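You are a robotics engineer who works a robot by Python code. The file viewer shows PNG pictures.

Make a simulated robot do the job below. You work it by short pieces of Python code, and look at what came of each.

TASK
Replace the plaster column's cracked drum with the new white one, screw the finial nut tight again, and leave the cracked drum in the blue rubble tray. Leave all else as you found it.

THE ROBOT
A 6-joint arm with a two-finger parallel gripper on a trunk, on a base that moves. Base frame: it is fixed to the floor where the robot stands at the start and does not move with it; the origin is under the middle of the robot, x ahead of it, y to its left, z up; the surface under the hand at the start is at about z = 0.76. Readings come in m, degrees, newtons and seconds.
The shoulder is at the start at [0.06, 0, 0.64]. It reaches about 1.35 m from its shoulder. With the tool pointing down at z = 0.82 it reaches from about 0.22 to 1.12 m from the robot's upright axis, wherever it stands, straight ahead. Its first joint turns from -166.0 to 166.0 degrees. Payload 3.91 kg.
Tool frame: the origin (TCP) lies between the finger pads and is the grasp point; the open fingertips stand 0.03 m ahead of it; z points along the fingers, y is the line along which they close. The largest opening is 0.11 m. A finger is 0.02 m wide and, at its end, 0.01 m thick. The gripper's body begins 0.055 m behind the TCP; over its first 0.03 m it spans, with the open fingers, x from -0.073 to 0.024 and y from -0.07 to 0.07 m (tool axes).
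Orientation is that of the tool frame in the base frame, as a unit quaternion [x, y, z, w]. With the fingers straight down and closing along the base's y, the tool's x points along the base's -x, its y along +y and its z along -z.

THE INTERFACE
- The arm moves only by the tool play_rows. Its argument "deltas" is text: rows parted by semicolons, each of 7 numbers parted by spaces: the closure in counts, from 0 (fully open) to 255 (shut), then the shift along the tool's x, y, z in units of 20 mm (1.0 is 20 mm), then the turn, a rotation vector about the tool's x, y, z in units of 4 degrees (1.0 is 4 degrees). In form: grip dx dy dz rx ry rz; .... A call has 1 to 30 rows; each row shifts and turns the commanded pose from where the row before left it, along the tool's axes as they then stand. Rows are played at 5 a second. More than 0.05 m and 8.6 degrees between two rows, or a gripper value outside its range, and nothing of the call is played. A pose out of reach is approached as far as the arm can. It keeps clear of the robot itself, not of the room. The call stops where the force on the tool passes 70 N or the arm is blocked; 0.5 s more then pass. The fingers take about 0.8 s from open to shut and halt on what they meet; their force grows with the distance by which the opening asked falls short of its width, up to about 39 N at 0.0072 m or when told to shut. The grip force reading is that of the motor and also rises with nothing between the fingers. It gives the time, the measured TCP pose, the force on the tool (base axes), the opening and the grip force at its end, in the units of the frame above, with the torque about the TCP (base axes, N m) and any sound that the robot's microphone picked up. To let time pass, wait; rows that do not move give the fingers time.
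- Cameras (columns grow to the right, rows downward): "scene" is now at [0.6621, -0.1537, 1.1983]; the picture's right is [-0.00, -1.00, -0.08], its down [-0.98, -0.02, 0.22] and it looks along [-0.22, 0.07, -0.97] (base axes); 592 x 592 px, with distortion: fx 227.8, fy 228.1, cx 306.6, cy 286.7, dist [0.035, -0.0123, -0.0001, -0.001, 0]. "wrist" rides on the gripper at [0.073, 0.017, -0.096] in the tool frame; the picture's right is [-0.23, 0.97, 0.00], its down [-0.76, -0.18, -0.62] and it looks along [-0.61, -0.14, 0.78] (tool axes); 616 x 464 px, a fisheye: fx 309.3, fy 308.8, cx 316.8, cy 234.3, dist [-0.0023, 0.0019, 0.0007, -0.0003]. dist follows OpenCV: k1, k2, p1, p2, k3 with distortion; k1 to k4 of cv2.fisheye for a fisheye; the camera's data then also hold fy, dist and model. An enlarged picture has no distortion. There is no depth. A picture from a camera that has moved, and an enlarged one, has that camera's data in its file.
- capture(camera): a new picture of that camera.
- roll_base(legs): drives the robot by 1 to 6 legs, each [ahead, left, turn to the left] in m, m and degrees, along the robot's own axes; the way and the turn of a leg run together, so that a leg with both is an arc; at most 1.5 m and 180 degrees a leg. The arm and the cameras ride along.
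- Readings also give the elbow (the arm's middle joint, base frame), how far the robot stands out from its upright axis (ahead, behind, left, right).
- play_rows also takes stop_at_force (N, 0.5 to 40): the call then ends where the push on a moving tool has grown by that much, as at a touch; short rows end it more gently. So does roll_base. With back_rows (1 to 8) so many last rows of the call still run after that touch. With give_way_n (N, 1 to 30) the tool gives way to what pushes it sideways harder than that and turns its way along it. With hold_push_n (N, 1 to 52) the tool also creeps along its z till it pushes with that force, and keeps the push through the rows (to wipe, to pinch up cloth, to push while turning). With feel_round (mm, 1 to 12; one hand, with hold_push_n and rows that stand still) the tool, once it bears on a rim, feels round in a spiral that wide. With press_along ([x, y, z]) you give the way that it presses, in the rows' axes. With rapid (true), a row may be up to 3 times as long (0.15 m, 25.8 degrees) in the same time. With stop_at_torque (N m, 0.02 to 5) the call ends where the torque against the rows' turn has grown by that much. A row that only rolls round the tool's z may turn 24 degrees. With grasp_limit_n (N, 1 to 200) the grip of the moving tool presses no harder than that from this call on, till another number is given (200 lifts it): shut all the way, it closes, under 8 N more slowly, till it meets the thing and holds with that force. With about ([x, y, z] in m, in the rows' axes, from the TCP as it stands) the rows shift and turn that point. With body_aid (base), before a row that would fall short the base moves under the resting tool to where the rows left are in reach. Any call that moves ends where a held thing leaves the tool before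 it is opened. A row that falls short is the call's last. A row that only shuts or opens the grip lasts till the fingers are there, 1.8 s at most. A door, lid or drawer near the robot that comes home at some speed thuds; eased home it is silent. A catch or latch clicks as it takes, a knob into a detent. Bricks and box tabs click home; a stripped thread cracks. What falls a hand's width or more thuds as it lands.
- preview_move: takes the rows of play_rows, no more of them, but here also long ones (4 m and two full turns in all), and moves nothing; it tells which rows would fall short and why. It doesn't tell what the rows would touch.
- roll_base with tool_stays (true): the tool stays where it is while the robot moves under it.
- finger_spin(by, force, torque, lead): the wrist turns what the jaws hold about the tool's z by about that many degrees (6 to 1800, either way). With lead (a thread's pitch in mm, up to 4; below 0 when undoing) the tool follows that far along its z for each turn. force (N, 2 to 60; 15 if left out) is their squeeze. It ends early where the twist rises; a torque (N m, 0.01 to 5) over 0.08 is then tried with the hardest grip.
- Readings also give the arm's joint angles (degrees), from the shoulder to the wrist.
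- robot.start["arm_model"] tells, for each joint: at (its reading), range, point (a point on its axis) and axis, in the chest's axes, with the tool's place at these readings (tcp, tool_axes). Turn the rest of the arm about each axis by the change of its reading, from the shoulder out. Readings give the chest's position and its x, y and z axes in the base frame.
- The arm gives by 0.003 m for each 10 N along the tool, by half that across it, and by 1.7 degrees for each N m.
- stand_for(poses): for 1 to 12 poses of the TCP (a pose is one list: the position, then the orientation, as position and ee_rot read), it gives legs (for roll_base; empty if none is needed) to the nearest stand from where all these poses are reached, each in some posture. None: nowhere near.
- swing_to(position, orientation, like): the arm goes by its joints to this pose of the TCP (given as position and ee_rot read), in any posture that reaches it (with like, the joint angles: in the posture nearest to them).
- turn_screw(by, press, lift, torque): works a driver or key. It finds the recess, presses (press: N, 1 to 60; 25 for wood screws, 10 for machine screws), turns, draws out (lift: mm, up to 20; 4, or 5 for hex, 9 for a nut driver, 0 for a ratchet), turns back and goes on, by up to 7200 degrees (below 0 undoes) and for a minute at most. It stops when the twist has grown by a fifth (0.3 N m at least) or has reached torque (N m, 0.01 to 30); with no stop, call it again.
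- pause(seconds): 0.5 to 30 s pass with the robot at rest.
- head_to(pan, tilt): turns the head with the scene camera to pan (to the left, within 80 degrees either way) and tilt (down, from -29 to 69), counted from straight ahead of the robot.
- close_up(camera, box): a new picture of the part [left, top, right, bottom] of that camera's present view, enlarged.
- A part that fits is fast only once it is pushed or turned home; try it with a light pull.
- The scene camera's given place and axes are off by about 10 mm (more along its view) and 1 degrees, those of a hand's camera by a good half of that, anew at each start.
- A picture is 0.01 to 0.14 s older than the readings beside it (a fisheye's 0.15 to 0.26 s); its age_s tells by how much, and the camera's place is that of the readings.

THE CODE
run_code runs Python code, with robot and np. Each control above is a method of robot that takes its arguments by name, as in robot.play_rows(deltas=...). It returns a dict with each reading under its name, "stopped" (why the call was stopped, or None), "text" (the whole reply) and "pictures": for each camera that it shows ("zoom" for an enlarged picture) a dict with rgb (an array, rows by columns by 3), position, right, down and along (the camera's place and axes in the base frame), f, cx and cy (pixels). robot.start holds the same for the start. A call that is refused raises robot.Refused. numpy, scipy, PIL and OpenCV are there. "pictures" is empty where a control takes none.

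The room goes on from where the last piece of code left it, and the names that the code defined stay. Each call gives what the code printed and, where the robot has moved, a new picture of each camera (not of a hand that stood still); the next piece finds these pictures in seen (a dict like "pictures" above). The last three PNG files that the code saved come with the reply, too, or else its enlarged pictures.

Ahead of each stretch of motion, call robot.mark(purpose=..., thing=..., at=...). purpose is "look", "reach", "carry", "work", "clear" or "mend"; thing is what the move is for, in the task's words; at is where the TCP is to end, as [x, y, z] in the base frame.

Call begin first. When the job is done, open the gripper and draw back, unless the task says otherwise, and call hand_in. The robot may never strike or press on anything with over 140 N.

Request:
begin()

```text
The code runs in /workdir/runs/start0.
t: 0.0
position: [0.5759, -0.1628, 1.1767]
ee_rot: [0.0, 1.0, -0.001, -0.001]
force: [0.5, 0.0, -0.5]
wrist_torque: [0.01, 0.02, -0.02]
grip_width: 0.1098
grip_force: 0.1
joint angles: [17.4, -3.6, 0.0, 82.7, -0.2, 100.7, -17.4]
elbow: [0.0688, -0.0026, 1.237]
robot x, y, heading: [0.0007, -0.0014, -0.1]
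stands out: [0.696, 0.305, 0.305, 0.305]
chest position: [0.0609, 0.0, 0.6394]
chest axes: [[1.0, 0.0, -0.0026], [0.0, 1.0, 0.0005], [0.0026, -0.0005, 1.0]]
head pan, tilt: [4.5, 12.7]
at 0 s; pictures: scene, wrist
```

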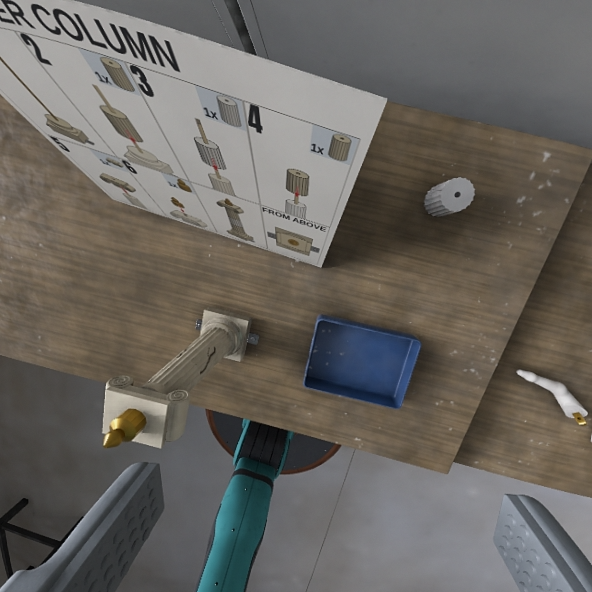

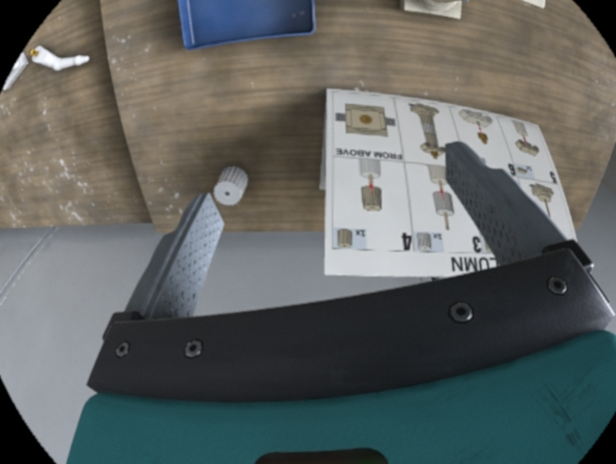

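```python
s=robot.start
for k,v in s.items():
    if k not in('pictures',): print(k,':',v)
for c,p in s['pictures'].items():
    print(c,{k:(v if k!='rgb' else v.shape) for k,v in p.items()})
from PIL import Image
def save(p,name,scale=1):
    im=Image.fromarray(np.asarray(p['rgb']).astype(np.uint8))
    if scale!=1: im=im.resize((int(im.width*scale),int(im.height*scale)),Image.LANCZOS)
    im.save(name)
r=robot.close_up(camera='scene',box=[0,0,400,280]); save(r['pictures']['zoom'],'a.png')
print({k:(v if k!='rgb' else v.shape) for k,v in r['pictures']['zoom'].items()})
r=robot.close_up(camera='scene',box=[85,290,275,470]); save(r['pictures']['zoom'],'b.png')
r=robot.close_up(camera='wrist',box=[310,70,580,290]); save(r['pictures']['zoom'],'c.png')
```

```text
stopped : None
text : t: 0.0
position: [0.5759, -0.1628, 1.1767]
ee_rot: [0.0, 1.0, -0.001, -0.001]
force: [0.5, 0.0, -0.5]
wrist_torque: [0.01, 0.02, -0.02]
grip_width: 0.1098
grip_force: 0.1
joint angles: [17.4, -3.6, 0.0, 82.7, -0.2, 100.7, -17.4]
elbow: [0.0688, -0.0026, 1.237]
robot x, y, heading: [0.0007, -0.0014, -0.1]
stands out: [0.696, 0.305, 0.305, 0.305]
chest position: [0.0609, 0.0, 0.6394]
chest axes: [[1.0, 0.0, -0.0026], [0.0, 1.0, 0.0005], [0.0026, -0.0005, 1.0]]
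head pan, tilt: [4.5, 12.7]
t : 0.0
position : [0.5759, -0.1628, 1.1767]
ee_rot : [0.0, 1.0, -0.001, -0.001]
force : [0.5, 0.0, -0.5]
wrist_torque : [0.01, 0.02, -0.02]
grip_width : 0.1098
grip_force : 0.1
joint angles : [17.4, -3.6, 0.0, 82.7, -0.2, 100.7, -17.4]
elbow : [0.0688, -0.0026, 1.237]
robot x, y, heading : [0.0007, -0.0014, -0.1]
stands out : [0.696, 0.305, 0.305, 0.305]
chest position : [0.0609, 0.0, 0.6394]
chest axes : [[1.0, 0.0, -0.0026], [0.0, 1.0, 0.0005], [0.0026, -0.0005, 1.0]]
head pan, tilt : [4.5, 12.7]
arm_model : {'at': [17.43, -3.63, 0.0, 82.75, -0.16, 100.75, -17.42], 'range': [[-164.0, 164.0], [-84.0, 118.0], [0.0, 0.0], [2.0, 147.0], [-164.0, 164.0], [-115.0, 115.0], [-172.0, 172.0]], 'point': [[-0.0013, 0.0002, -0.1493], [-0.0016, 0.0003, 0.0007], [-0.0128, 0.0038, 0.1781], [0.005, -0.002, 0.5952], [0.1606, -0.0508, 0.6741], [0.509, -0.1602, 0.7453], [0.5093, -0.1605, 0.6753]], 'axis': [[0.0026, -0.0005, -1.0], [0.2995, 0.9541, 0.0003], [0.0, 0.0, 0.0], [0.2995, 0.9541, 0.0003], [0.9365, -0.294, 0.1914], [0.3, 0.9539, -0.0025], [0.004, -0.0039, -1.0]], 'slides': [False, False, False, False, False, False, False], 'tcp': [0.5098, -0.161, 0.5403], 'tool_axes': [[-1.0, 0.0007, -0.004], [0.0007, 1.0, -0.0039], [0.004, -0.0039, -1.0]]}
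scene {'position': array([ 0.6621, -0.1537,  1.1983]), 'right': array([-8.000e-04, -9.972e-01, -7.530e-02]), 'down': array([-0.9751, -0.0159,  0.221 ]), 'along': array([-0.2216,  0.0736, -0.9724]), 'f': 227.8, 'cx': 306.6, 'cy': 286.7, 'fy': 228.1, 'dist': array([ 0.035 , -0.0123, -0.0001, -0.001 ,  0.    ]), 'model': 'radial', 'age_s': 0.094, 'rgb': (592, 592, 3)}
wrist {'position': array([ 0.5033, -0.1445,  1.2735]), 'right': array([ 0.2274,  0.9738, -0.0027]), 'down': array([ 0.7624, -0.1763,  0.6225]), 'along': array([ 0.6058, -0.1436, -0.7826]), 'f': 309.3, 'cx': 316.8, 'cy': 234.3, 'fy': 308.8, 'dist': array([-0.0023,  0.0019,  0.0007, -0.0003]), 'model': 'fisheye', 'age_s': 0.161, 'rgb': (464, 616, 3)}
{'position': array([ 0.6621, -0.1537,  1.1983]), 'right': array([-8.000e-04, -9.972e-01, -7.530e-02]), 'down': array([-0.9751, -0.0159,  0.221 ]), 'along': array([-0.2216,  0.0736, -0.9724]), 'f': 330.3, 'cx': 457.0, 'cy': 479.5, 'age_s': 0.094, 'rgb': (592, 592, 3)}
at 0 s; pictures: a.png, b.png, c.png
```

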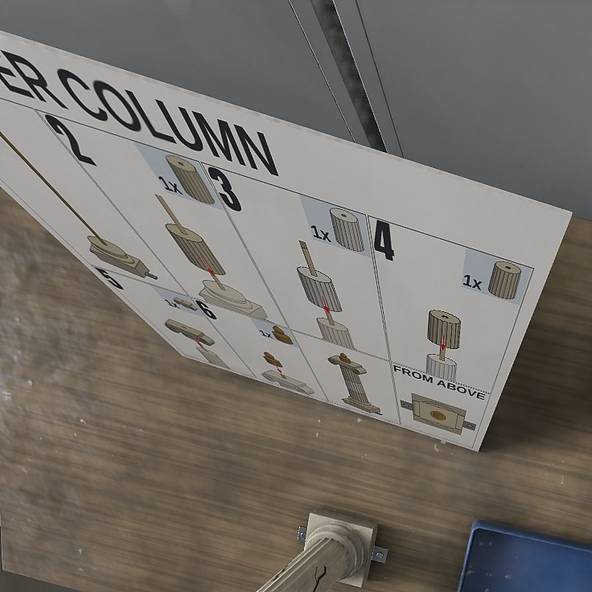

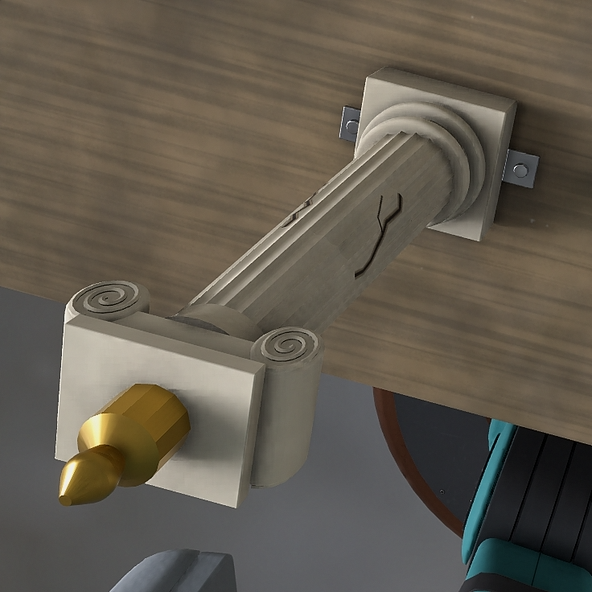

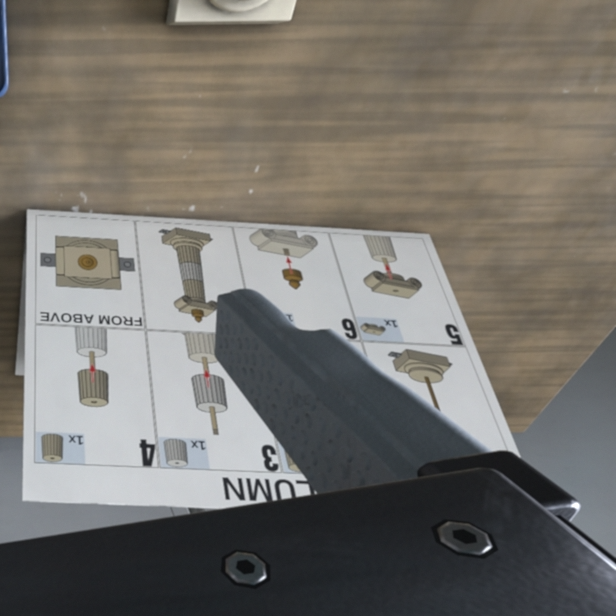

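```python
Z={}
def zoom(cam,box,name):
    r=robot.close_up(camera=cam,box=box); p=r['pictures']['zoom']; Z[name]=p; save(p,name+'.png'); return p
zoom('scene',[0,20,170,190],'s1')
zoom('scene',[90,70,260,240],'s2')
zoom('scene',[210,110,370,270],'s3')
```

```text
at 0 s; pictures: s1.png, s2.png, s3.png
```

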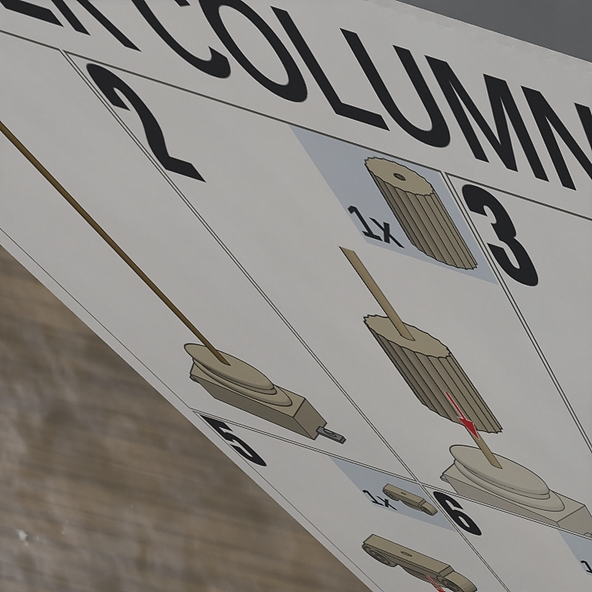

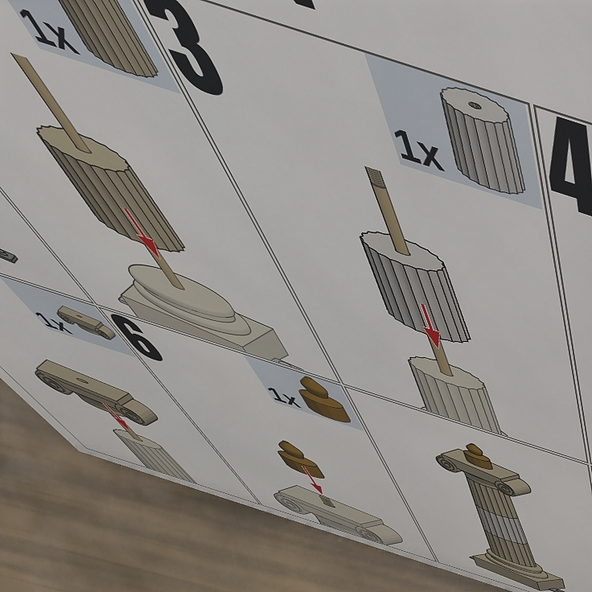

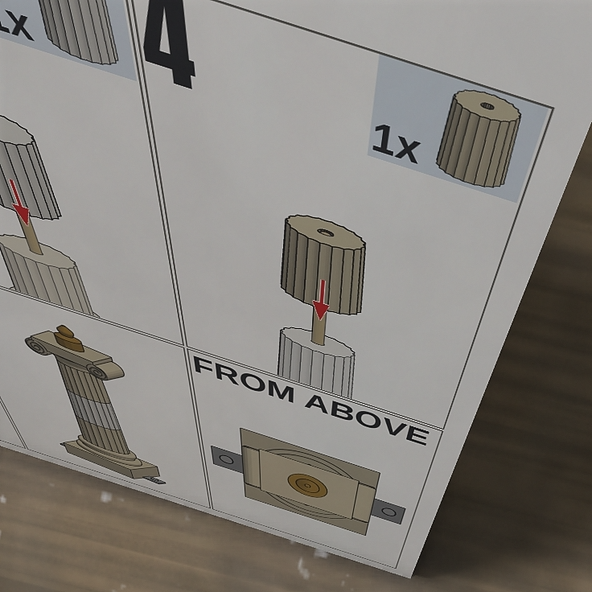

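```python
zoom('scene',[400,148,500,248],'nd_s')
zoom('wrist',[180,135,283,238],'nd_w')
zoom('scene',[290,290,440,440],'tray_s')
```

```text
at 0 s; pictures: nd_s.png, nd_w.png, tray_s.png
```

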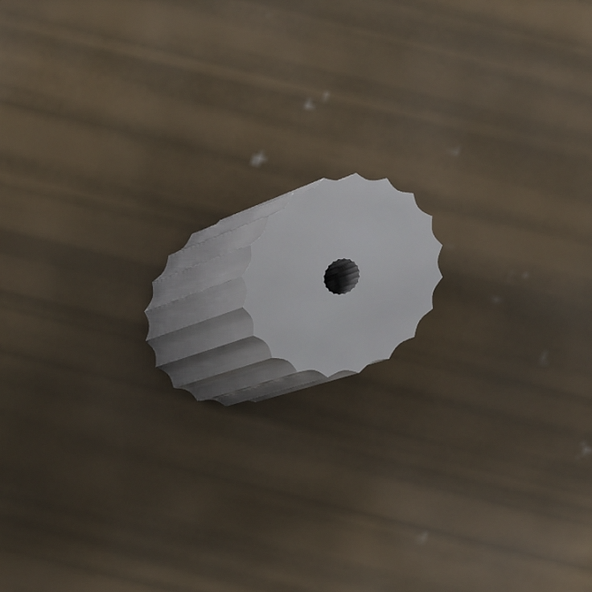

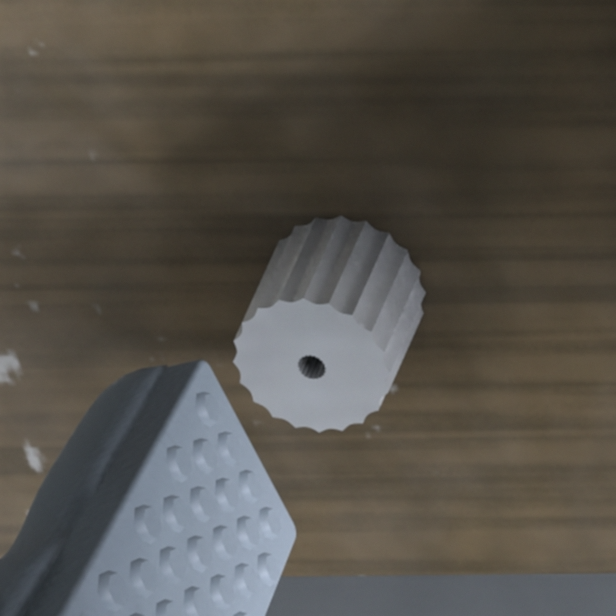

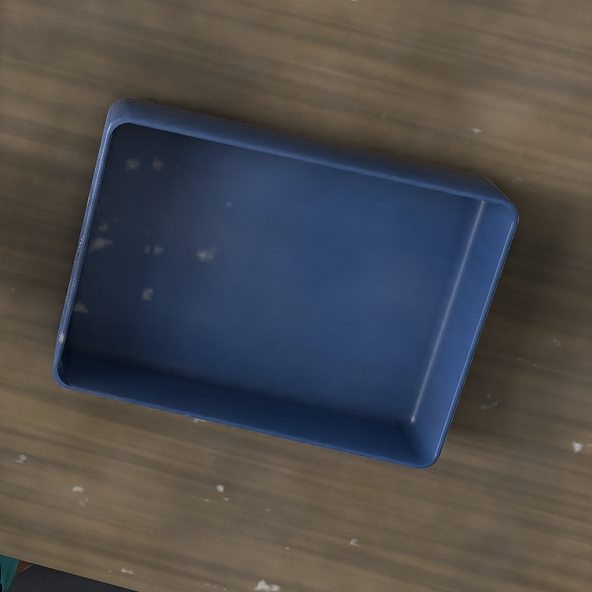

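```python
zoom('scene',[95,360,195,460],'top_s')
zoom('scene',[165,295,265,395],'base_s')
zoom('wrist',[380,0,560,100],'base_w')
```

```text
at 0 s; pictures: top_s.png, base_s.png, base_w.png
```

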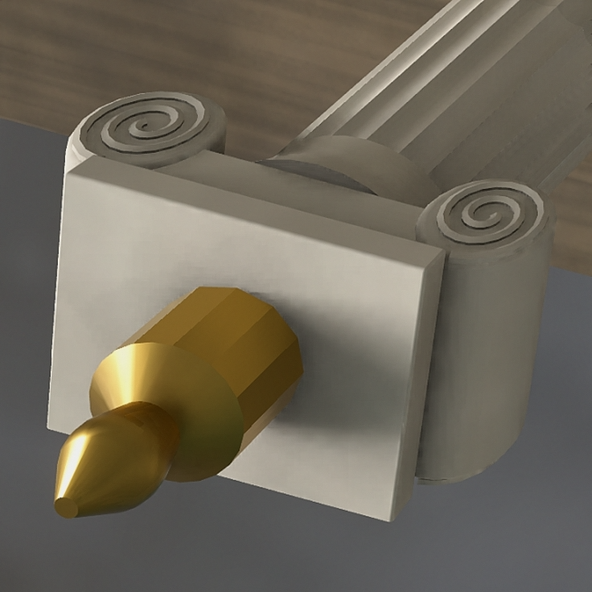

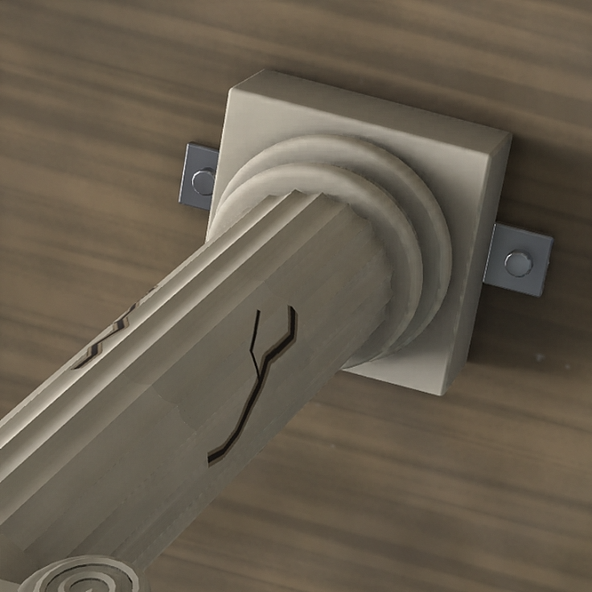

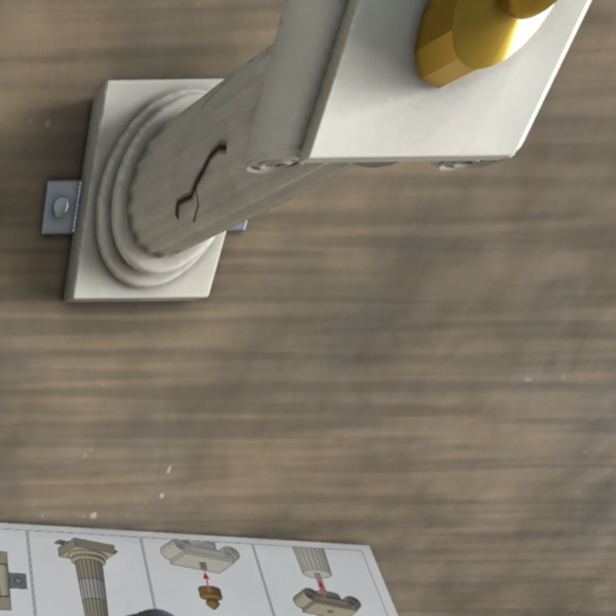

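```python
import cv2
from scipy.spatial.transform import Rotation as Rot
np.set_printoptions(precision=4,suppress=True,linewidth=160)
def ray(p,u,v):
    f=p['f']; fy=p.get('fy',f)
    if 'dist' in p and p.get('dist') is not None:
        K=np.array([[f,0,p['cx']],[0,fy,p['cy']],[0,0,1.]])
        pt=np.array([[[u,v]]],float)
        if p['model']=='fisheye': q=cv2.fisheye.undistortPoints(pt,K,np.array(p['dist'],float))
        else: q=cv2.undistortPoints(pt,K,np.array(p['dist'],float))
        x,y=q[0,0]
    else:
        x=(u-p['cx'])/f; y=(v-p['cy'])/fy
    d=np.array(p['right'])*x+np.array(p['down'])*y+np.array(p['along'])
    return np.array(p['position'],float),d/np.linalg.norm(d)
def tri(*obs):
    A=np.zeros((3,3));b=np.zeros(3);rs=[]
    for p,u,v in obs:
        o,d=ray(p,u,v);M=np.eye(3)-np.outer(d,d);A+=M;b+=M@o;rs.append((o,M))
    X=np.linalg.solve(A,b)
    return X,[round(float(np.linalg.norm(M@(X-o)))*1000,1) for o,M in rs]
def onz(p,u,v,z):
    o,d=ray(p,u,v); return o+d*(z-o[2])/d[2]
def proj(p,X):
    d=np.array(X)-p['position']; x=d@p['right'];y=d@p['down'];z=d@p['along']
    f=p['f']; fy=p.get('fy',f)
    if 'dist' in p and p.get('dist') is not None:
        K=np.array([[f,0,p['cx']],[0,fy,p['cy']],[0,0,1.]])
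        pt=np.array([[[x,y,z]]],float)
        if p['model']=='fisheye': q,_=cv2.fisheye.projectPoints(pt,np.zeros(3),np.zeros(3),K,np.array(p['dist'],float))
        else: q,_=cv2.projectPoints(pt,np.zeros(3),np.zeros(3),K,np.array(p['dist'],float))
        return q[0,0]
    return np.array([p['cx']+f*x/z,p['cy']+fy*y/z])
for n in ['nd_s','nd_w','top_s','base_s','base_w']:
    print(n,{k:v for k,v in Z[n].items() if k!='rgb'})
print('new drum hole',tri((Z['nd_s'],341.5,276),(Z['nd_w'],312,367)))
print('abacus corner +x -y',tri((Z['top_s'],424,267),(Z['base_w'],308,157)))
print('abacus corner +x +y',tri((Z['top_s'],66,175),(Z['base_w'],516,153)))
print('plinth top +x -y',tri((Z['base_s'],490,155),(Z['base_w'],74,297)))
print('plinth top +x +y',tri((Z['base_s'],231,88),(Z['base_w'],209,296)))
print('plinth top -x -y',tri((Z['base_s'],441,394),(Z['base_w'],108,81)))
print('screw',tri((Z['base_s'],517,263),(Z['base_w'],61,207)))
print('crack top',tri((Z['base_s'],209,460),(Z['base_w'],225,147)))
print('crack bot',tri((Z['base_s'],291,307),(Z['base_w'],178,218)))
zoom('wrist',[440,0,580,20],'top_w')
```

```text
nd_s {'position': array([ 0.6621, -0.1537,  1.1983]), 'right': array([-0.0008, -0.9972, -0.0753]), 'down': array([-0.9751, -0.0159,  0.221 ]), 'along': array([-0.2216,  0.0736, -0.9724]), 'f': 1368.2, 'cx': -552.2, 'cy': 820.2, 'age_s': 0.094}
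nd_w {'position': array([ 0.5033, -0.1445,  1.2735]), 'right': array([ 0.2274,  0.9738, -0.0027]), 'down': array([ 0.7624, -0.1763,  0.6225]), 'along': array([ 0.6058, -0.1436, -0.7826]), 'f': 1608.9, 'cx': 792.7, 'cy': 585.7, 'age_s': 0.161}
top_s {'position': array([ 0.6621, -0.1537,  1.1983]), 'right': array([-0.0008, -0.9972, -0.0753]), 'down': array([-0.9751, -0.0159,  0.221 ]), 'along': array([-0.2216,  0.0736, -0.9724]), 'f': 1375.7, 'cx': 1249.1, 'cy': -432.0, 'age_s': 0.094}
base_s {'position': array([ 0.6621, -0.1537,  1.1983]), 'right': array([-0.0008, -0.9972, -0.0753]), 'down': array([-0.9751, -0.0159,  0.221 ]), 'along': array([-0.2216,  0.0736, -0.9724]), 'f': 1360.7, 'cx': 836.1, 'cy': -48.9, 'age_s': 0.094}
base_w {'position': array([ 0.5033, -0.1445,  1.2735]), 'right': array([ 0.2274,  0.9738, -0.0027]), 'down': array([ 0.7624, -0.1763,  0.6225]), 'along': array([ 0.6058, -0.1436, -0.7826]), 'f': 528.9, 'cx': -117.3, 'cy': 786.3, 'age_s': 0.161}
new drum hole (array([ 0.7156, -0.3411,  0.8462]), [5.4, 5.4])
abacus corner +x -y (array([0.4817, 0.0125, 0.993 ]), [0.8, 0.8])
abacus corner +x +y (array([0.4968, 0.0813, 0.9927]), [0.3, 0.3])
plinth top +x -y (array([ 0.4974, -0.0098,  0.7863]), [1.5, 1.5])
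plinth top +x +y (array([0.5175, 0.0792, 0.7834]), [0.3, 0.3])
plinth top -x -y (array([0.4088, 0.0115, 0.7855]), [2.8, 2.8])
screw (array([ 0.4513, -0.0124,  0.7704]), [2.4, 2.4])
crack top (array([0.4636, 0.0233, 0.9086]), [1.5, 1.5])
crack bot (array([0.4789, 0.0253, 0.8582]), [1.2, 1.2])
at 0 s; pictures: top_w.png
```

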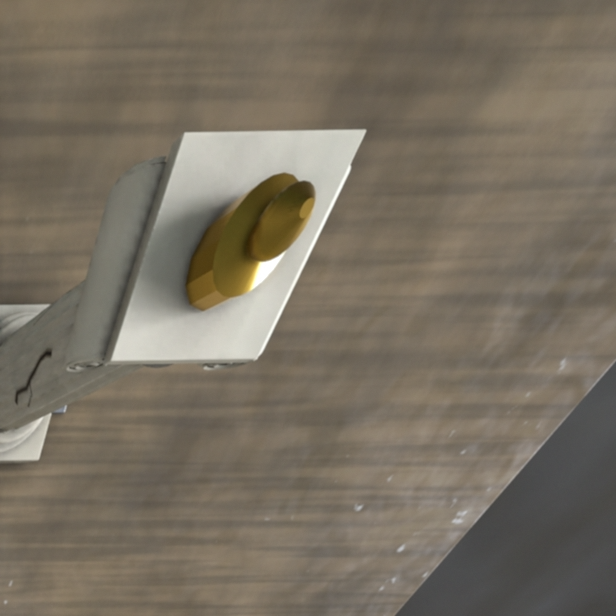

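```python
S0=robot.start['pictures']['scene'];W0=robot.start['pictures']['wrist']
print('tip',tri((Z['top_s'],66,507),(Z['top_w'],306.5,208)))
for a,b in [((424,267),(110,361)),((66,175),(257,358)),((391,520),(186,133)),((48,428),(366,130))]:
    print('abacus',tri((Z['top_s'],*a),(Z['top_w'],*b)))
print('sheet top right',tri((S0,387,98),(W0,324,275)))
print('sheet bottom right',tri((S0,323,267),(W0,327,88)))
print('tray rim far left',tri((S0,319,315),(W0,313,32)))
print('tray rim far right',tri((S0,421,341),(W0,185,48)))
for n,uv in dict(edge1=(0,356),edge2=(450,473),edge3=(591,148),edge4=(388,99),sheetbl=(113,200),sheetbr=(323,267),thing=(520,372)).items():
    print(n,onz(S0,*uv,0.76))
for uv in [(319,315),(421,341),(402,408),(304,387)]: print('tray',onz(S0,*uv,0.80))
zoom('wrist',[170,0,330,60],'tray_w')
zoom('wrist',[130,170,270,310],'fl_w')
zoom('wrist',[425,125,565,265],'fr_w')
```

```text
tip (array([0.4607, 0.0548, 1.0262]), [0.6, 0.6])
abacus (array([0.482 , 0.0123, 0.9934]), [0.7, 0.7])
abacus (array([0.497 , 0.0809, 0.9929]), [0.1, 0.1])
abacus (array([0.4253, 0.0261, 0.9939]), [1.1, 1.1])
abacus (array([0.4403, 0.0947, 0.9928]), [0.9, 0.9])
sheet top right (array([ 0.7376, -0.19  ,  1.0427]), [2.0, 2.0])
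sheet bottom right (array([ 0.6038, -0.1526,  0.7759]), [0.2, 0.2])
tray rim far left (array([ 0.51  , -0.1496,  0.778 ]), [3.6, 3.6])
tray rim far right (array([ 0.472 , -0.3389,  0.7973]), [5.8, 5.8])
edge1 [0.3858 0.5923 0.76  ]
edge2 [ 0.1407 -0.4424  0.76  ]
edge3 [ 0.7934 -0.571   0.76  ]
edge4 [ 0.8726 -0.252   0.76  ]
sheetbl [0.7246 0.2474 0.76  ]
sheetbr [ 0.6017 -0.1523  0.76  ]
thing [ 0.3976 -0.5409  0.76  ]
tray [ 0.5183 -0.1464  0.8   ]
tray [ 0.474  -0.3313  0.8   ]
tray [ 0.3326 -0.3098  0.8   ]
tray [ 0.3672 -0.1183  0.8   ]
at 0 s; pictures: tray_w.png, fl_w.png, fr_w.png
```

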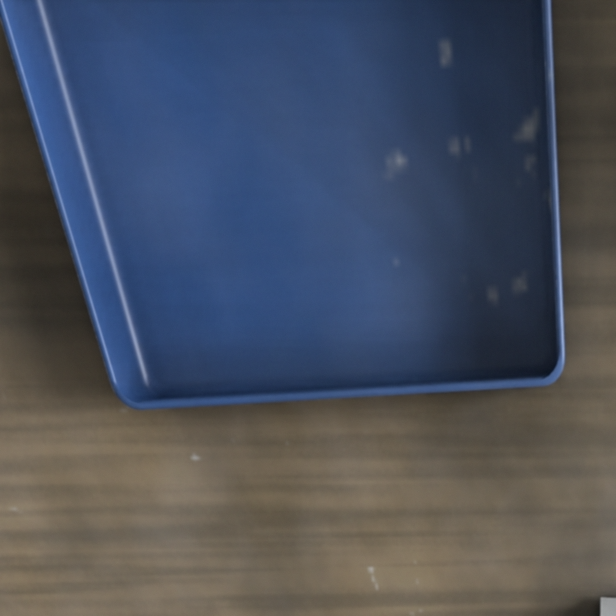

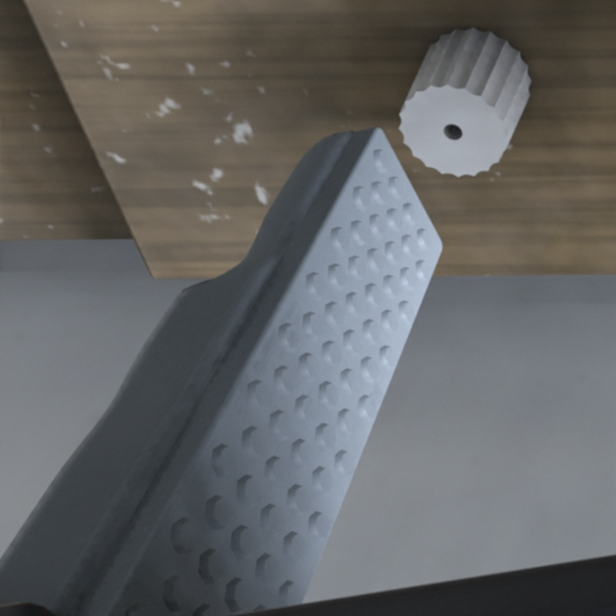

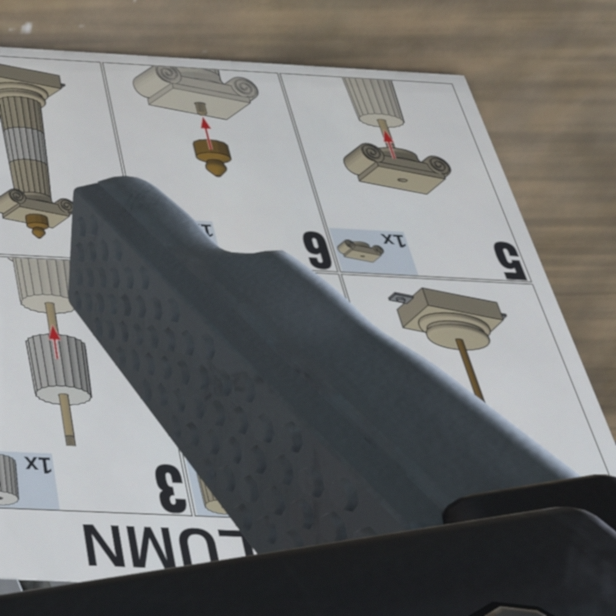

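```python
zoom('scene',[85,440,205,560],'fl_s')
zoom('scene',[472,470,592,590],'fr_s')
def pose(r): return np.array(r['position'],float),Rot.from_quat(r['ee_rot']).as_matrix()
P0,R0=pose(robot.start)
for sx in(1,-1):
  for sy in (1,-1):
    X=P0+R0@np.array([0.01*sx,0.055*sy,0.03])
    print(sx,sy,proj(Z['fl_s' if sy>0 else 'fr_s'],X),proj(Z['fr_w' if sy>0 else 'fl_w'],X))
```

```text
1 1 [450.8042 492.1305] [ 12.0118 217.4005]
1 -1 [307.3427 464.6447] [357.26   145.6992]
-1 1 [411.3937 256.1733] [ 11.557  326.2604]
-1 -1 [378.7445 240.6066] [421.3685 261.8594]
at 0 s; pictures: fl_s.png, fr_s.png
```

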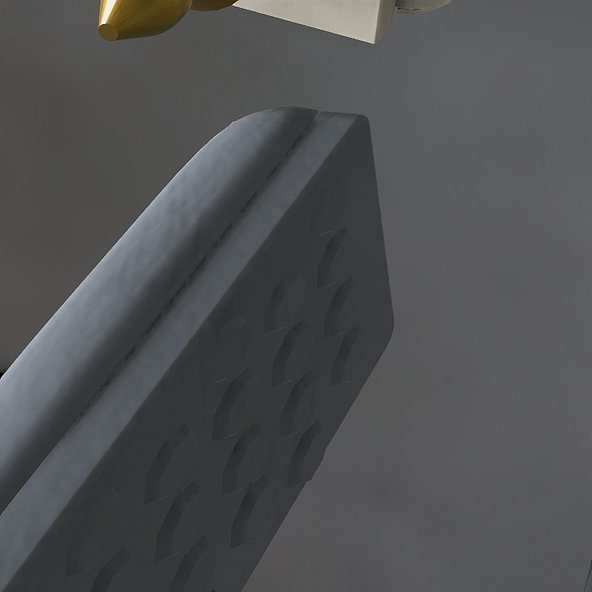

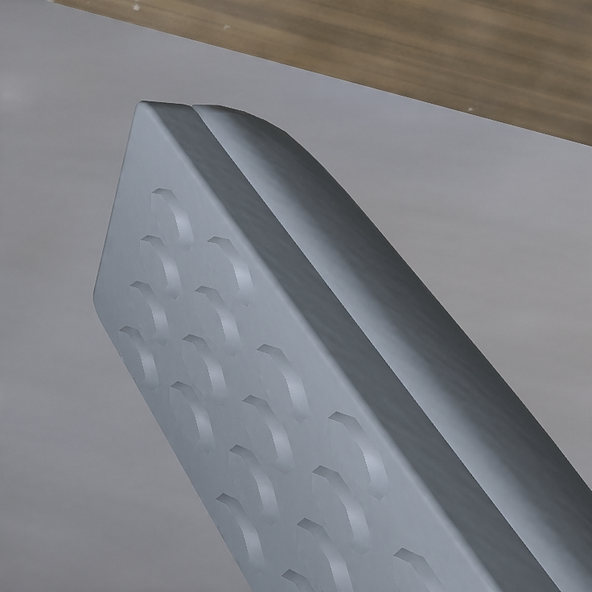

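```python
from scipy.optimize import least_squares
def camof(p): return 'scene' if p['rgb'].shape[1]==592 else 'wrist'
CAL={'scene':np.zeros(6),'wrist':np.zeros(6)}
def axes(p):
    M=np.array([p['right'],p['down'],p['along']],float).T
    U,_,Vt=np.linalg.svd(M); return U@Vt
def cor(p,cal=None):
    c=(cal or CAL)[camof(p)]; M=axes(p); q=dict(p)
    q['position']=np.array(p['position'])+M@c[:3]; M2=M@Rot.from_rotvec(c[3:]).as_matrix()
    q['right'],q['down'],q['along']=M2.T; return q
def ctri(*obs): return tri(*[(cor(Z[n] if isinstance(n,str) else n),u,v) for n,u,v in obs])
Z['S0']=S0;Z['W0']=W0
OBS={ 'ndhole':[('nd_s',341.5,276),('nd_w',312,367)],
 'ab1':[('top_s',424,267),('top_w',110,361)],'ab2':[('top_s',66,175),('top_w',257,358)],
 'ab3':[('top_s',391,520),('top_w',186,133)],'ab4':[('top_s',48,428),('top_w',366,130)],
 'tip':[('top_s',66,507),('top_w',306.5,208)],
 'pl1':[('base_s',490,155),('base_w',74,297)],'pl2':[('base_s',231,88),('base_w',209,296)],'pl3':[('base_s',441,394),('base_w',108,81)],
 'screwR':[('base_s',517,263),('base_w',61,207)],
 'shtr':[('S0',387,98),('W0',324,275)],'shbr':[('S0',323,267),('W0',327,88)],
 'sp1':[('tray_s',206,255),('tray_w',397,161)],'sp2':[('tray_s',229,204),('tray_w',396,262)],'sp3':[('tray_s',476,131),('tray_w',195,457)]}
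FING=[('fl_s',367,115,-1,1),('fl_s',395,330,1,1),('fr_s',139,101,-1,-1),('fr_s',93,300,1,-1),
      ('fl_w',379,128,1,-1),('fl_w',443,247,-1,-1),('fr_w',74,188,1,1),('fr_w',69,300,-1,1)]
FING=[f+(P0,R0,0.1098) for f in FING]
def camray(n,u,v):
    p=Z[n]; q=dict(p); q['right'],q['down'],q['along']=np.eye(3); return ray(q,u,v)[1]
def BA(verbose=True):
    global CAL,PTS,FG
    keys=list(OBS); X0=np.array([ctri(*OBS[k])[0] for k in keys])
    O=[(i,camof(Z[n]),np.array(Z[n]['position']),axes(Z[n]),camray(n,u,v),np.hypot(1.5/Z[n]['f'],0.0015),n) for i,k in enumerate(keys) for n,u,v in OBS[k]]
    F=[(camof(Z[n]),np.array(Z[n]['position']),axes(Z[n]),camray(n,u,v),sx,sy,P,R,w,n) for n,u,v,sx,sy,P,R,w in FING]
    def res(x):
        c={'scene':x[:6],'wrist':x[6:12]}; Rc={k:Rot.from_rotvec(v[3:]).as_matrix() for k,v in c.items()}
        fg=x[12:15]; X=x[15:].reshape(-1,3); r=[]
        for i,cn,o,M,d,s,n in O:
            v=Rc[cn].T@(M.T@(X[i]-o)-c[cn][:3]); r.append((v/np.linalg.norm(v)-d)/s)
        for cn,o,M,d,sx,sy,P,R,w,n in F:
            Y=P+R@np.array([sx*(0.01+fg[0]),sy*(w/2+fg[1]),0.03+fg[2]])
            v=Rc[cn].T@(M.T@(Y-o)-c[cn][:3]); r.append((v/np.linalg.norm(v)-d)/0.003)
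        r.append(x[:3]/[0.008,0.008,0.012]);r.append(x[3:6]/0.015);r.append(x[6:9]/0.005);r.append(x[9:12]/0.008);r.append(fg/[0.001,0.0004,0.001])
        return np.concatenate(r)
    x0=np.r_[CAL['scene'],CAL['wrist'],0,0,0,X0.ravel()]
    sol=least_squares(res,x0,x_scale=0.01,loss='soft_l1',f_scale=2.0); x=sol.x
    CAL={'scene':x[:6],'wrist':x[6:12]}; FG=x[12:15]; PTS=dict(zip(keys,x[15:].reshape(-1,3)))
    sd=np.sqrt(np.diag(np.linalg.inv(sol.jac.T@sol.jac)))
    if verbose:
        print('scene',x[:6],'+-',sd[:6]);print('wrist',x[6:12],'+-',sd[6:12]);print('fg',FG)
        rr=np.linalg.norm(sol.fun.reshape(-1,3),axis=1)
        for i,k in enumerate(keys): print(k,PTS[k],'sd',sd[15+3*i:18+3*i],[round(float(rr[j]),1) for j,o in enumerate(O) if o[0]==i])
        print('fing',rr[len(O):len(O)+len(F)].round(1))
BA()
```

```text
scene [ 0.0063  0.004  -0.0091  0.0171  0.0069 -0.0148] +- [0.0007 0.001  0.0013 0.0097 0.0042 0.0042]
wrist [-0.0061  0.0028  0.0088  0.0058  0.0008  0.0064] +- [0.0008 0.0012 0.0014 0.0073 0.0047 0.0037]
fg [-0.0006  0.0001 -0.0001]
ndhole [ 0.7277 -0.3598  0.8242] sd [0.0054 0.0066 0.012 ] [0.2, 0.3]
ab1 [ 0.4888 -0.0041  1.0074] sd [0.002  0.0024 0.0033] [0.2, 0.4]
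ab2 [0.5032 0.0595 1.0082] sd [0.0021 0.0035 0.0034] [0.0, 0.1]
ab3 [0.4358 0.0076 1.0084] sd [0.0028 0.0028 0.0038] [0.1, 0.2]
ab4 [0.4504 0.0717 1.0086] sd [0.0028 0.0039 0.0038] [0.1, 0.2]
tip [0.4696 0.0338 1.0405] sd [0.0022 0.0029 0.0029] [0.2, 0.4]
pl1 [ 0.5016 -0.0196  0.7935] sd [0.0032 0.0035 0.0102] [0.1, 0.1]
pl2 [0.5217 0.0663 0.7946] sd [0.0031 0.0055 0.0101] [0.2, 0.4]
pl3 [0.4155 0.0001 0.7951] sd [0.0046 0.0041 0.0109] [0.1, 0.2]
screwR [ 0.4564 -0.0222  0.7775] sd [0.004  0.0037 0.0113] [0.0, 0.1]
shtr [ 0.7527 -0.2009  1.0262] sd [0.0058 0.0021 0.0076] [0.3, 0.4]
shbr [ 0.6079 -0.1596  0.768 ] sd [0.0037 0.0025 0.0168] [0.7, 0.6]
sp1 [ 0.4319 -0.205   0.7751] sd [0.0043 0.0023 0.012 ] [0.3, 0.3]
sp2 [ 0.4606 -0.2157  0.7751] sd [0.0037 0.0024 0.0118] [0.1, 0.1]
sp3 [ 0.5037 -0.3341  0.7724] sd [0.0033 0.0054 0.0125] [0.1, 0.1]
fing [0.3 0.1 0.4 0.3 0.1 0.3 0.2 0.2]
at 0 s; pictures: none, as the robot has not moved
```

```python
from scipy.spatial.transform import Slerp
def Rtool(phi,th=0):
    ph,t=np.radians(phi),np.radians(th); h=np.array([np.cos(ph),np.sin(ph),0]); up=np.array([0,0,1.])
    x=h*np.cos(t)+up*np.sin(t); z=h*np.sin(t)-up*np.cos(t); return np.array([x,np.cross(z,x),z]).T
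def G(w): return float(np.clip(255*(1-w/0.11),0,255))
ST={'r':robot.start,'g':0.}
def cur(): return pose(ST['r'])
def plan(wps,v=0.04,w=7.5,blend=0.03,start=None,acc=0.015):
    """wps: list of (pos,R,grip or None[,vmax]); rounded corners, eased ends"""
    P,R=start or cur(); g=ST['g']; D=[]
    D.append((P,R,g,v))
    for wp in wps:
        p1=np.array(wp[0],float);R1=R if wp[1] is None else wp[1];g1=g if wp[2] is None else wp[2]; vv=wp[3] if len(wp)>3 else v
        rv=Rot.from_matrix(R.T@R1).as_rotvec(); L=max(np.linalg.norm(p1-P),np.degrees(np.linalg.norm(rv))/w*v,0.001); n=int(np.ceil(L/0.001))
        for i in range(1,n+1):
            a=i/n; D.append((P+(p1-P)*a,R@Rot.from_rotvec(rv*a).as_matrix(),g+(g1-g)*a,vv))
        P,R,g=p1,R1,g1
    Ps=np.array([d[0] for d in D]);Rs=np.array([d[1] for d in D]);gs=np.array([d[2] for d in D]);vs=np.array([d[3] for d in D]);N=len(D)
    k=int(blend/0.001);P2=Ps.copy();R2=Rs.copy()
    for i in range(N):
        h=min(k,i,N-1-i)
        if h: P2[i]=Ps[i-h:i+h+1].mean(0);U,_,Vt=np.linalg.svd(Rs[i-h:i+h+1].mean(0));R2[i]=U@Vt
    vl=vs.copy();vl[0]=vl[-1]=min(0.004,vs.min())
    for i in range(1,N): vl[i]=min(vl[i],np.sqrt(vl[i-1]**2+2*acc*0.001))
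    for i in range(N-2,-1,-1): vl[i]=min(vl[i],np.sqrt(vl[i+1]**2+2*acc*0.001))
    T=np.r_[0,np.cumsum(0.002/(vl[1:]+vl[:-1]))];n=int(np.ceil(T[-1]));out=[]
    for j in range(1,n+1):
        s=np.interp(T[-1]*j/n,T,np.arange(N));i=min(int(s),N-2);a=s-i
        out.append((P2[i]*(1-a)+P2[i+1]*a,R2[i]@Rot.from_rotvec(Rot.from_matrix(R2[i].T@R2[i+1]).as_rotvec()*a).as_matrix(),gs[i]*(1-a)+gs[i+1]*a))
    return out
def torows(path,start=None):
    P,R=start or cur();rows=[]
    for p,Rn,g in path:
        d=R.T@(p-P)/0.02;rv=np.degrees(Rot.from_matrix(R.T@Rn).as_rotvec())/4
        rows.append('%d '%round(g)+' '.join('%.4f'%x for x in np.r_[d,rv]));P,R=p,Rn
    return rows
def upd(r,show=True):
    ST['r']=r
    if show: print('\n'.join(l for l in r['text'].split('\n') if not l.startswith(('elbow','stands','chest','head pan'))))
    return r
def go(wps,v=0.04,w=7.5,blend=0.03,extra=(),start=None,**kw):
    path=plan(wps,v,w,blend,start);rows=torows(path,start)+list(extra)
    for i in range(0,len(rows),30):
        r=robot.play_rows(deltas='; '.join(rows[i:i+30]),**kw);ST['r']=r
        if r['stopped']: break
    ST['g']=float(rows[min(i+29,len(rows)-1)].split()[0])
    print(len(rows),'rows; stopped:',r['stopped'],'miss mm',(np.array(r['position'])-path[-1][0])*1000);return upd(r)
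def prev(wps,start=None):
    r=robot.preview_move(deltas='; '.join(torows([(np.array(w[0],float),w[1],0) for w in wps],start)));print(r['text'][:900])
col=np.array([0.4696,0.0338])
Rd=Rtool(77.3);Rt=Rtool(77.3,50)
prev([([*col,1.11],Rd),([*col,1.03],Rd),([*col,1.11],Rd),([0.47,0.2,0.8],Rd),([*col,1.08],Rt),([*col,0.9],Rt),([0.42,-0.25,0.82],Rt),([0.727,-0.36,0.81],Rt)])
robot.mark(purpose='reach',thing='finial nut',at=[*col,1.105])
r=go([([*col,1.15],Rd,G(0.06)),([*col,1.105],Rd,None)])
```

```text
every row is in reach
17 rows; stopped: None miss mm [ 0.6  1.4 -0.2]
t: 4.3
position: [0.4702, 0.0352, 1.1048]
ee_rot: [0.78, 0.625, 0.0, 0.002]
force: [-0.1, 0.1, -0.5]
wrist_torque: [-0.01, -0.04, 0.0]
grip_width: 0.0601
grip_force: 0.1
joint angles: [-5.1, -17.3, 0.0, 102.5, -0.2, 94.7, 107.7]
joints allow a turn about the tool's z of: [60.0, -280.0]
robot x, y, heading: [0.0007, -0.0014, -0.1]
at 4 s; pictures: scene, wrist
```

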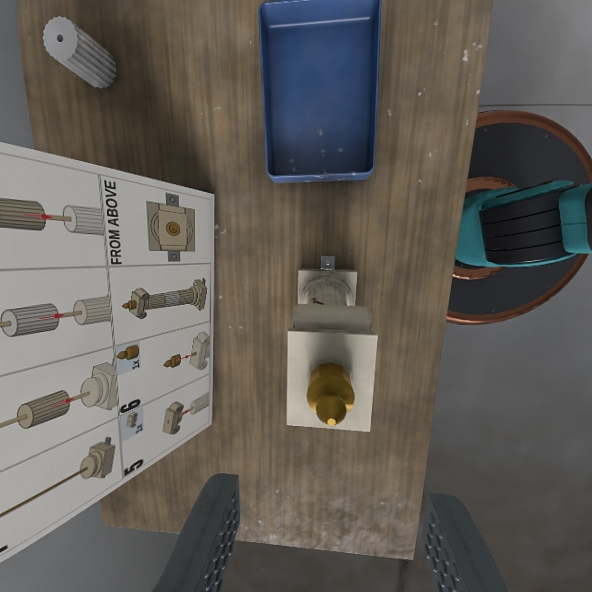

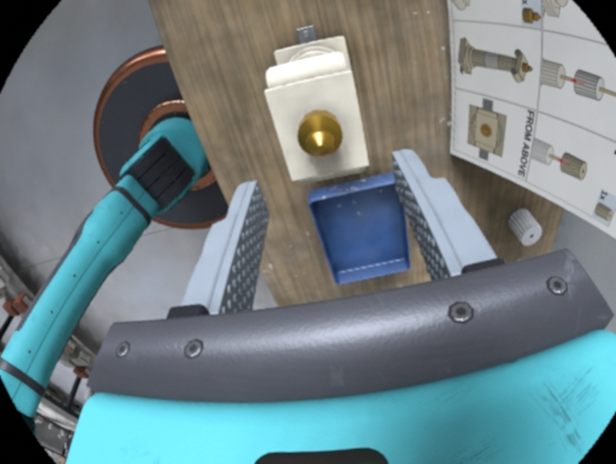

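```python
print(r['text'])
P1,R1=cur()
for c in seen:
    p=seen[c];print(c,R1.T@(p['position']-P1),'\n',R1.T@axes(p)); p=robot.start['pictures'][c];print(' start',R0.T@(p['position']-P0),'\n',R0.T@axes(p))
Z['S1']=seen['scene'];Z['W1']=seen['wrist']
zoom('scene',[262,300,402,440],'top_s1')
zoom('wrist',[240,30,400,190],'top_w1')
zoom('scene',[278,240,378,340],'base_s1')
```

```text
t: 4.3
position: [0.4702, 0.0352, 1.1048]
ee_rot: [0.78, 0.625, 0.0, 0.002]
force: [-0.1, 0.1, -0.5]
wrist_torque: [-0.01, -0.04, 0.0]
grip_width: 0.0601
grip_force: 0.1
joint angles: [-5.1, -17.3, 0.0, 102.5, -0.2, 94.7, 107.7]
elbow: [-0.0722, -0.0111, 1.2217]
joints allow a turn about the tool's z of: [60.0, -280.0]
robot x, y, heading: [0.0007, -0.0014, -0.1]
stands out: [0.529, 0.305, 0.305, 0.305]
chest position: [0.0606, -0.0007, 0.6379]
chest axes: [[1.0, 0.0, -0.0015], [0.0, 1.0, 0.0], [0.0015, 0.0, 1.0]]
head pan, tilt: [4.5, 12.7]
scene [-0.0859  0.0076 -0.0229] 
 [[-0.0002  0.9756  0.2197]
 [-0.9971 -0.017   0.0747]
 [ 0.0766 -0.219   0.9727]]
 start [-0.0862  0.0091 -0.0218] 
 [[ 0.0006  0.9756  0.2196]
 [-0.997  -0.0163  0.0755]
 [ 0.0773 -0.219   0.9727]]
wrist [ 0.0736  0.0175 -0.0976] 
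 [[-0.226  -0.7612 -0.6078]
 [ 0.9741 -0.1762 -0.1415]
 [ 0.0006 -0.6241  0.7814]]
 start [ 0.0728  0.0181 -0.0967] 
 [[-0.2274 -0.7612 -0.6073]
 [ 0.9738 -0.1776 -0.142 ]
 [ 0.0003 -0.6237  0.7816]]
at 4 s; pictures: top_s1.png, top_w1.png, base_s1.png
```

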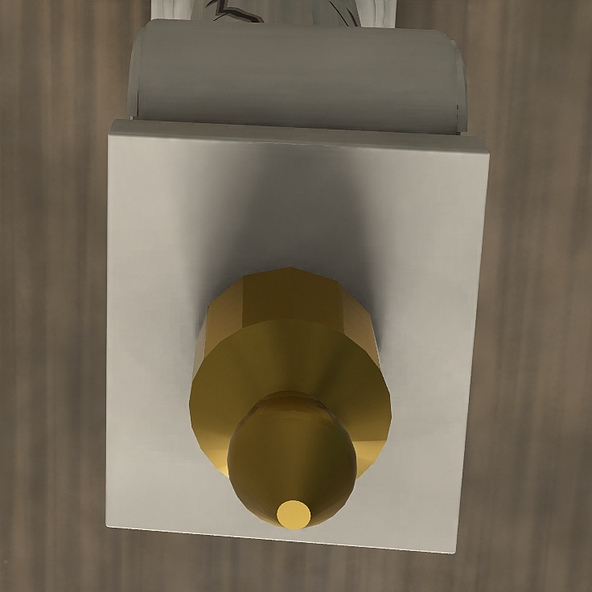

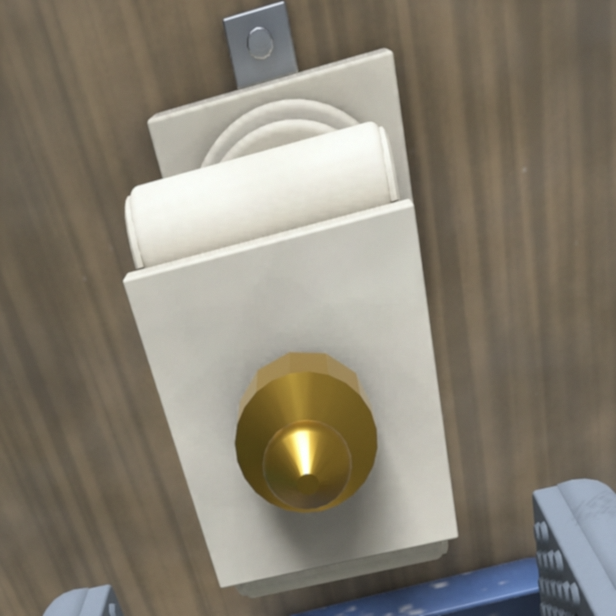

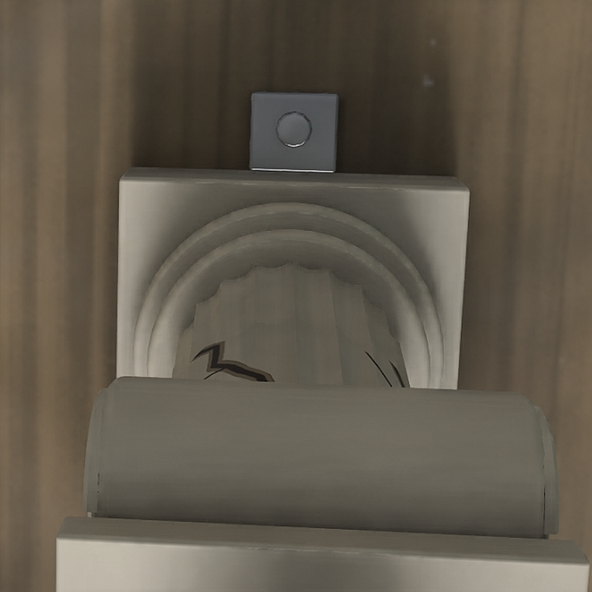

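```python
zoom('scene',[30,5,130,105],'nd_s1')
zoom('wrist',[475,175,575,275],'nd_w1')
zoom('scene',[200,0,400,200],'tray_s1')
```

```text
at 4 s; pictures: nd_s1.png, nd_w1.png, tray_s1.png
```

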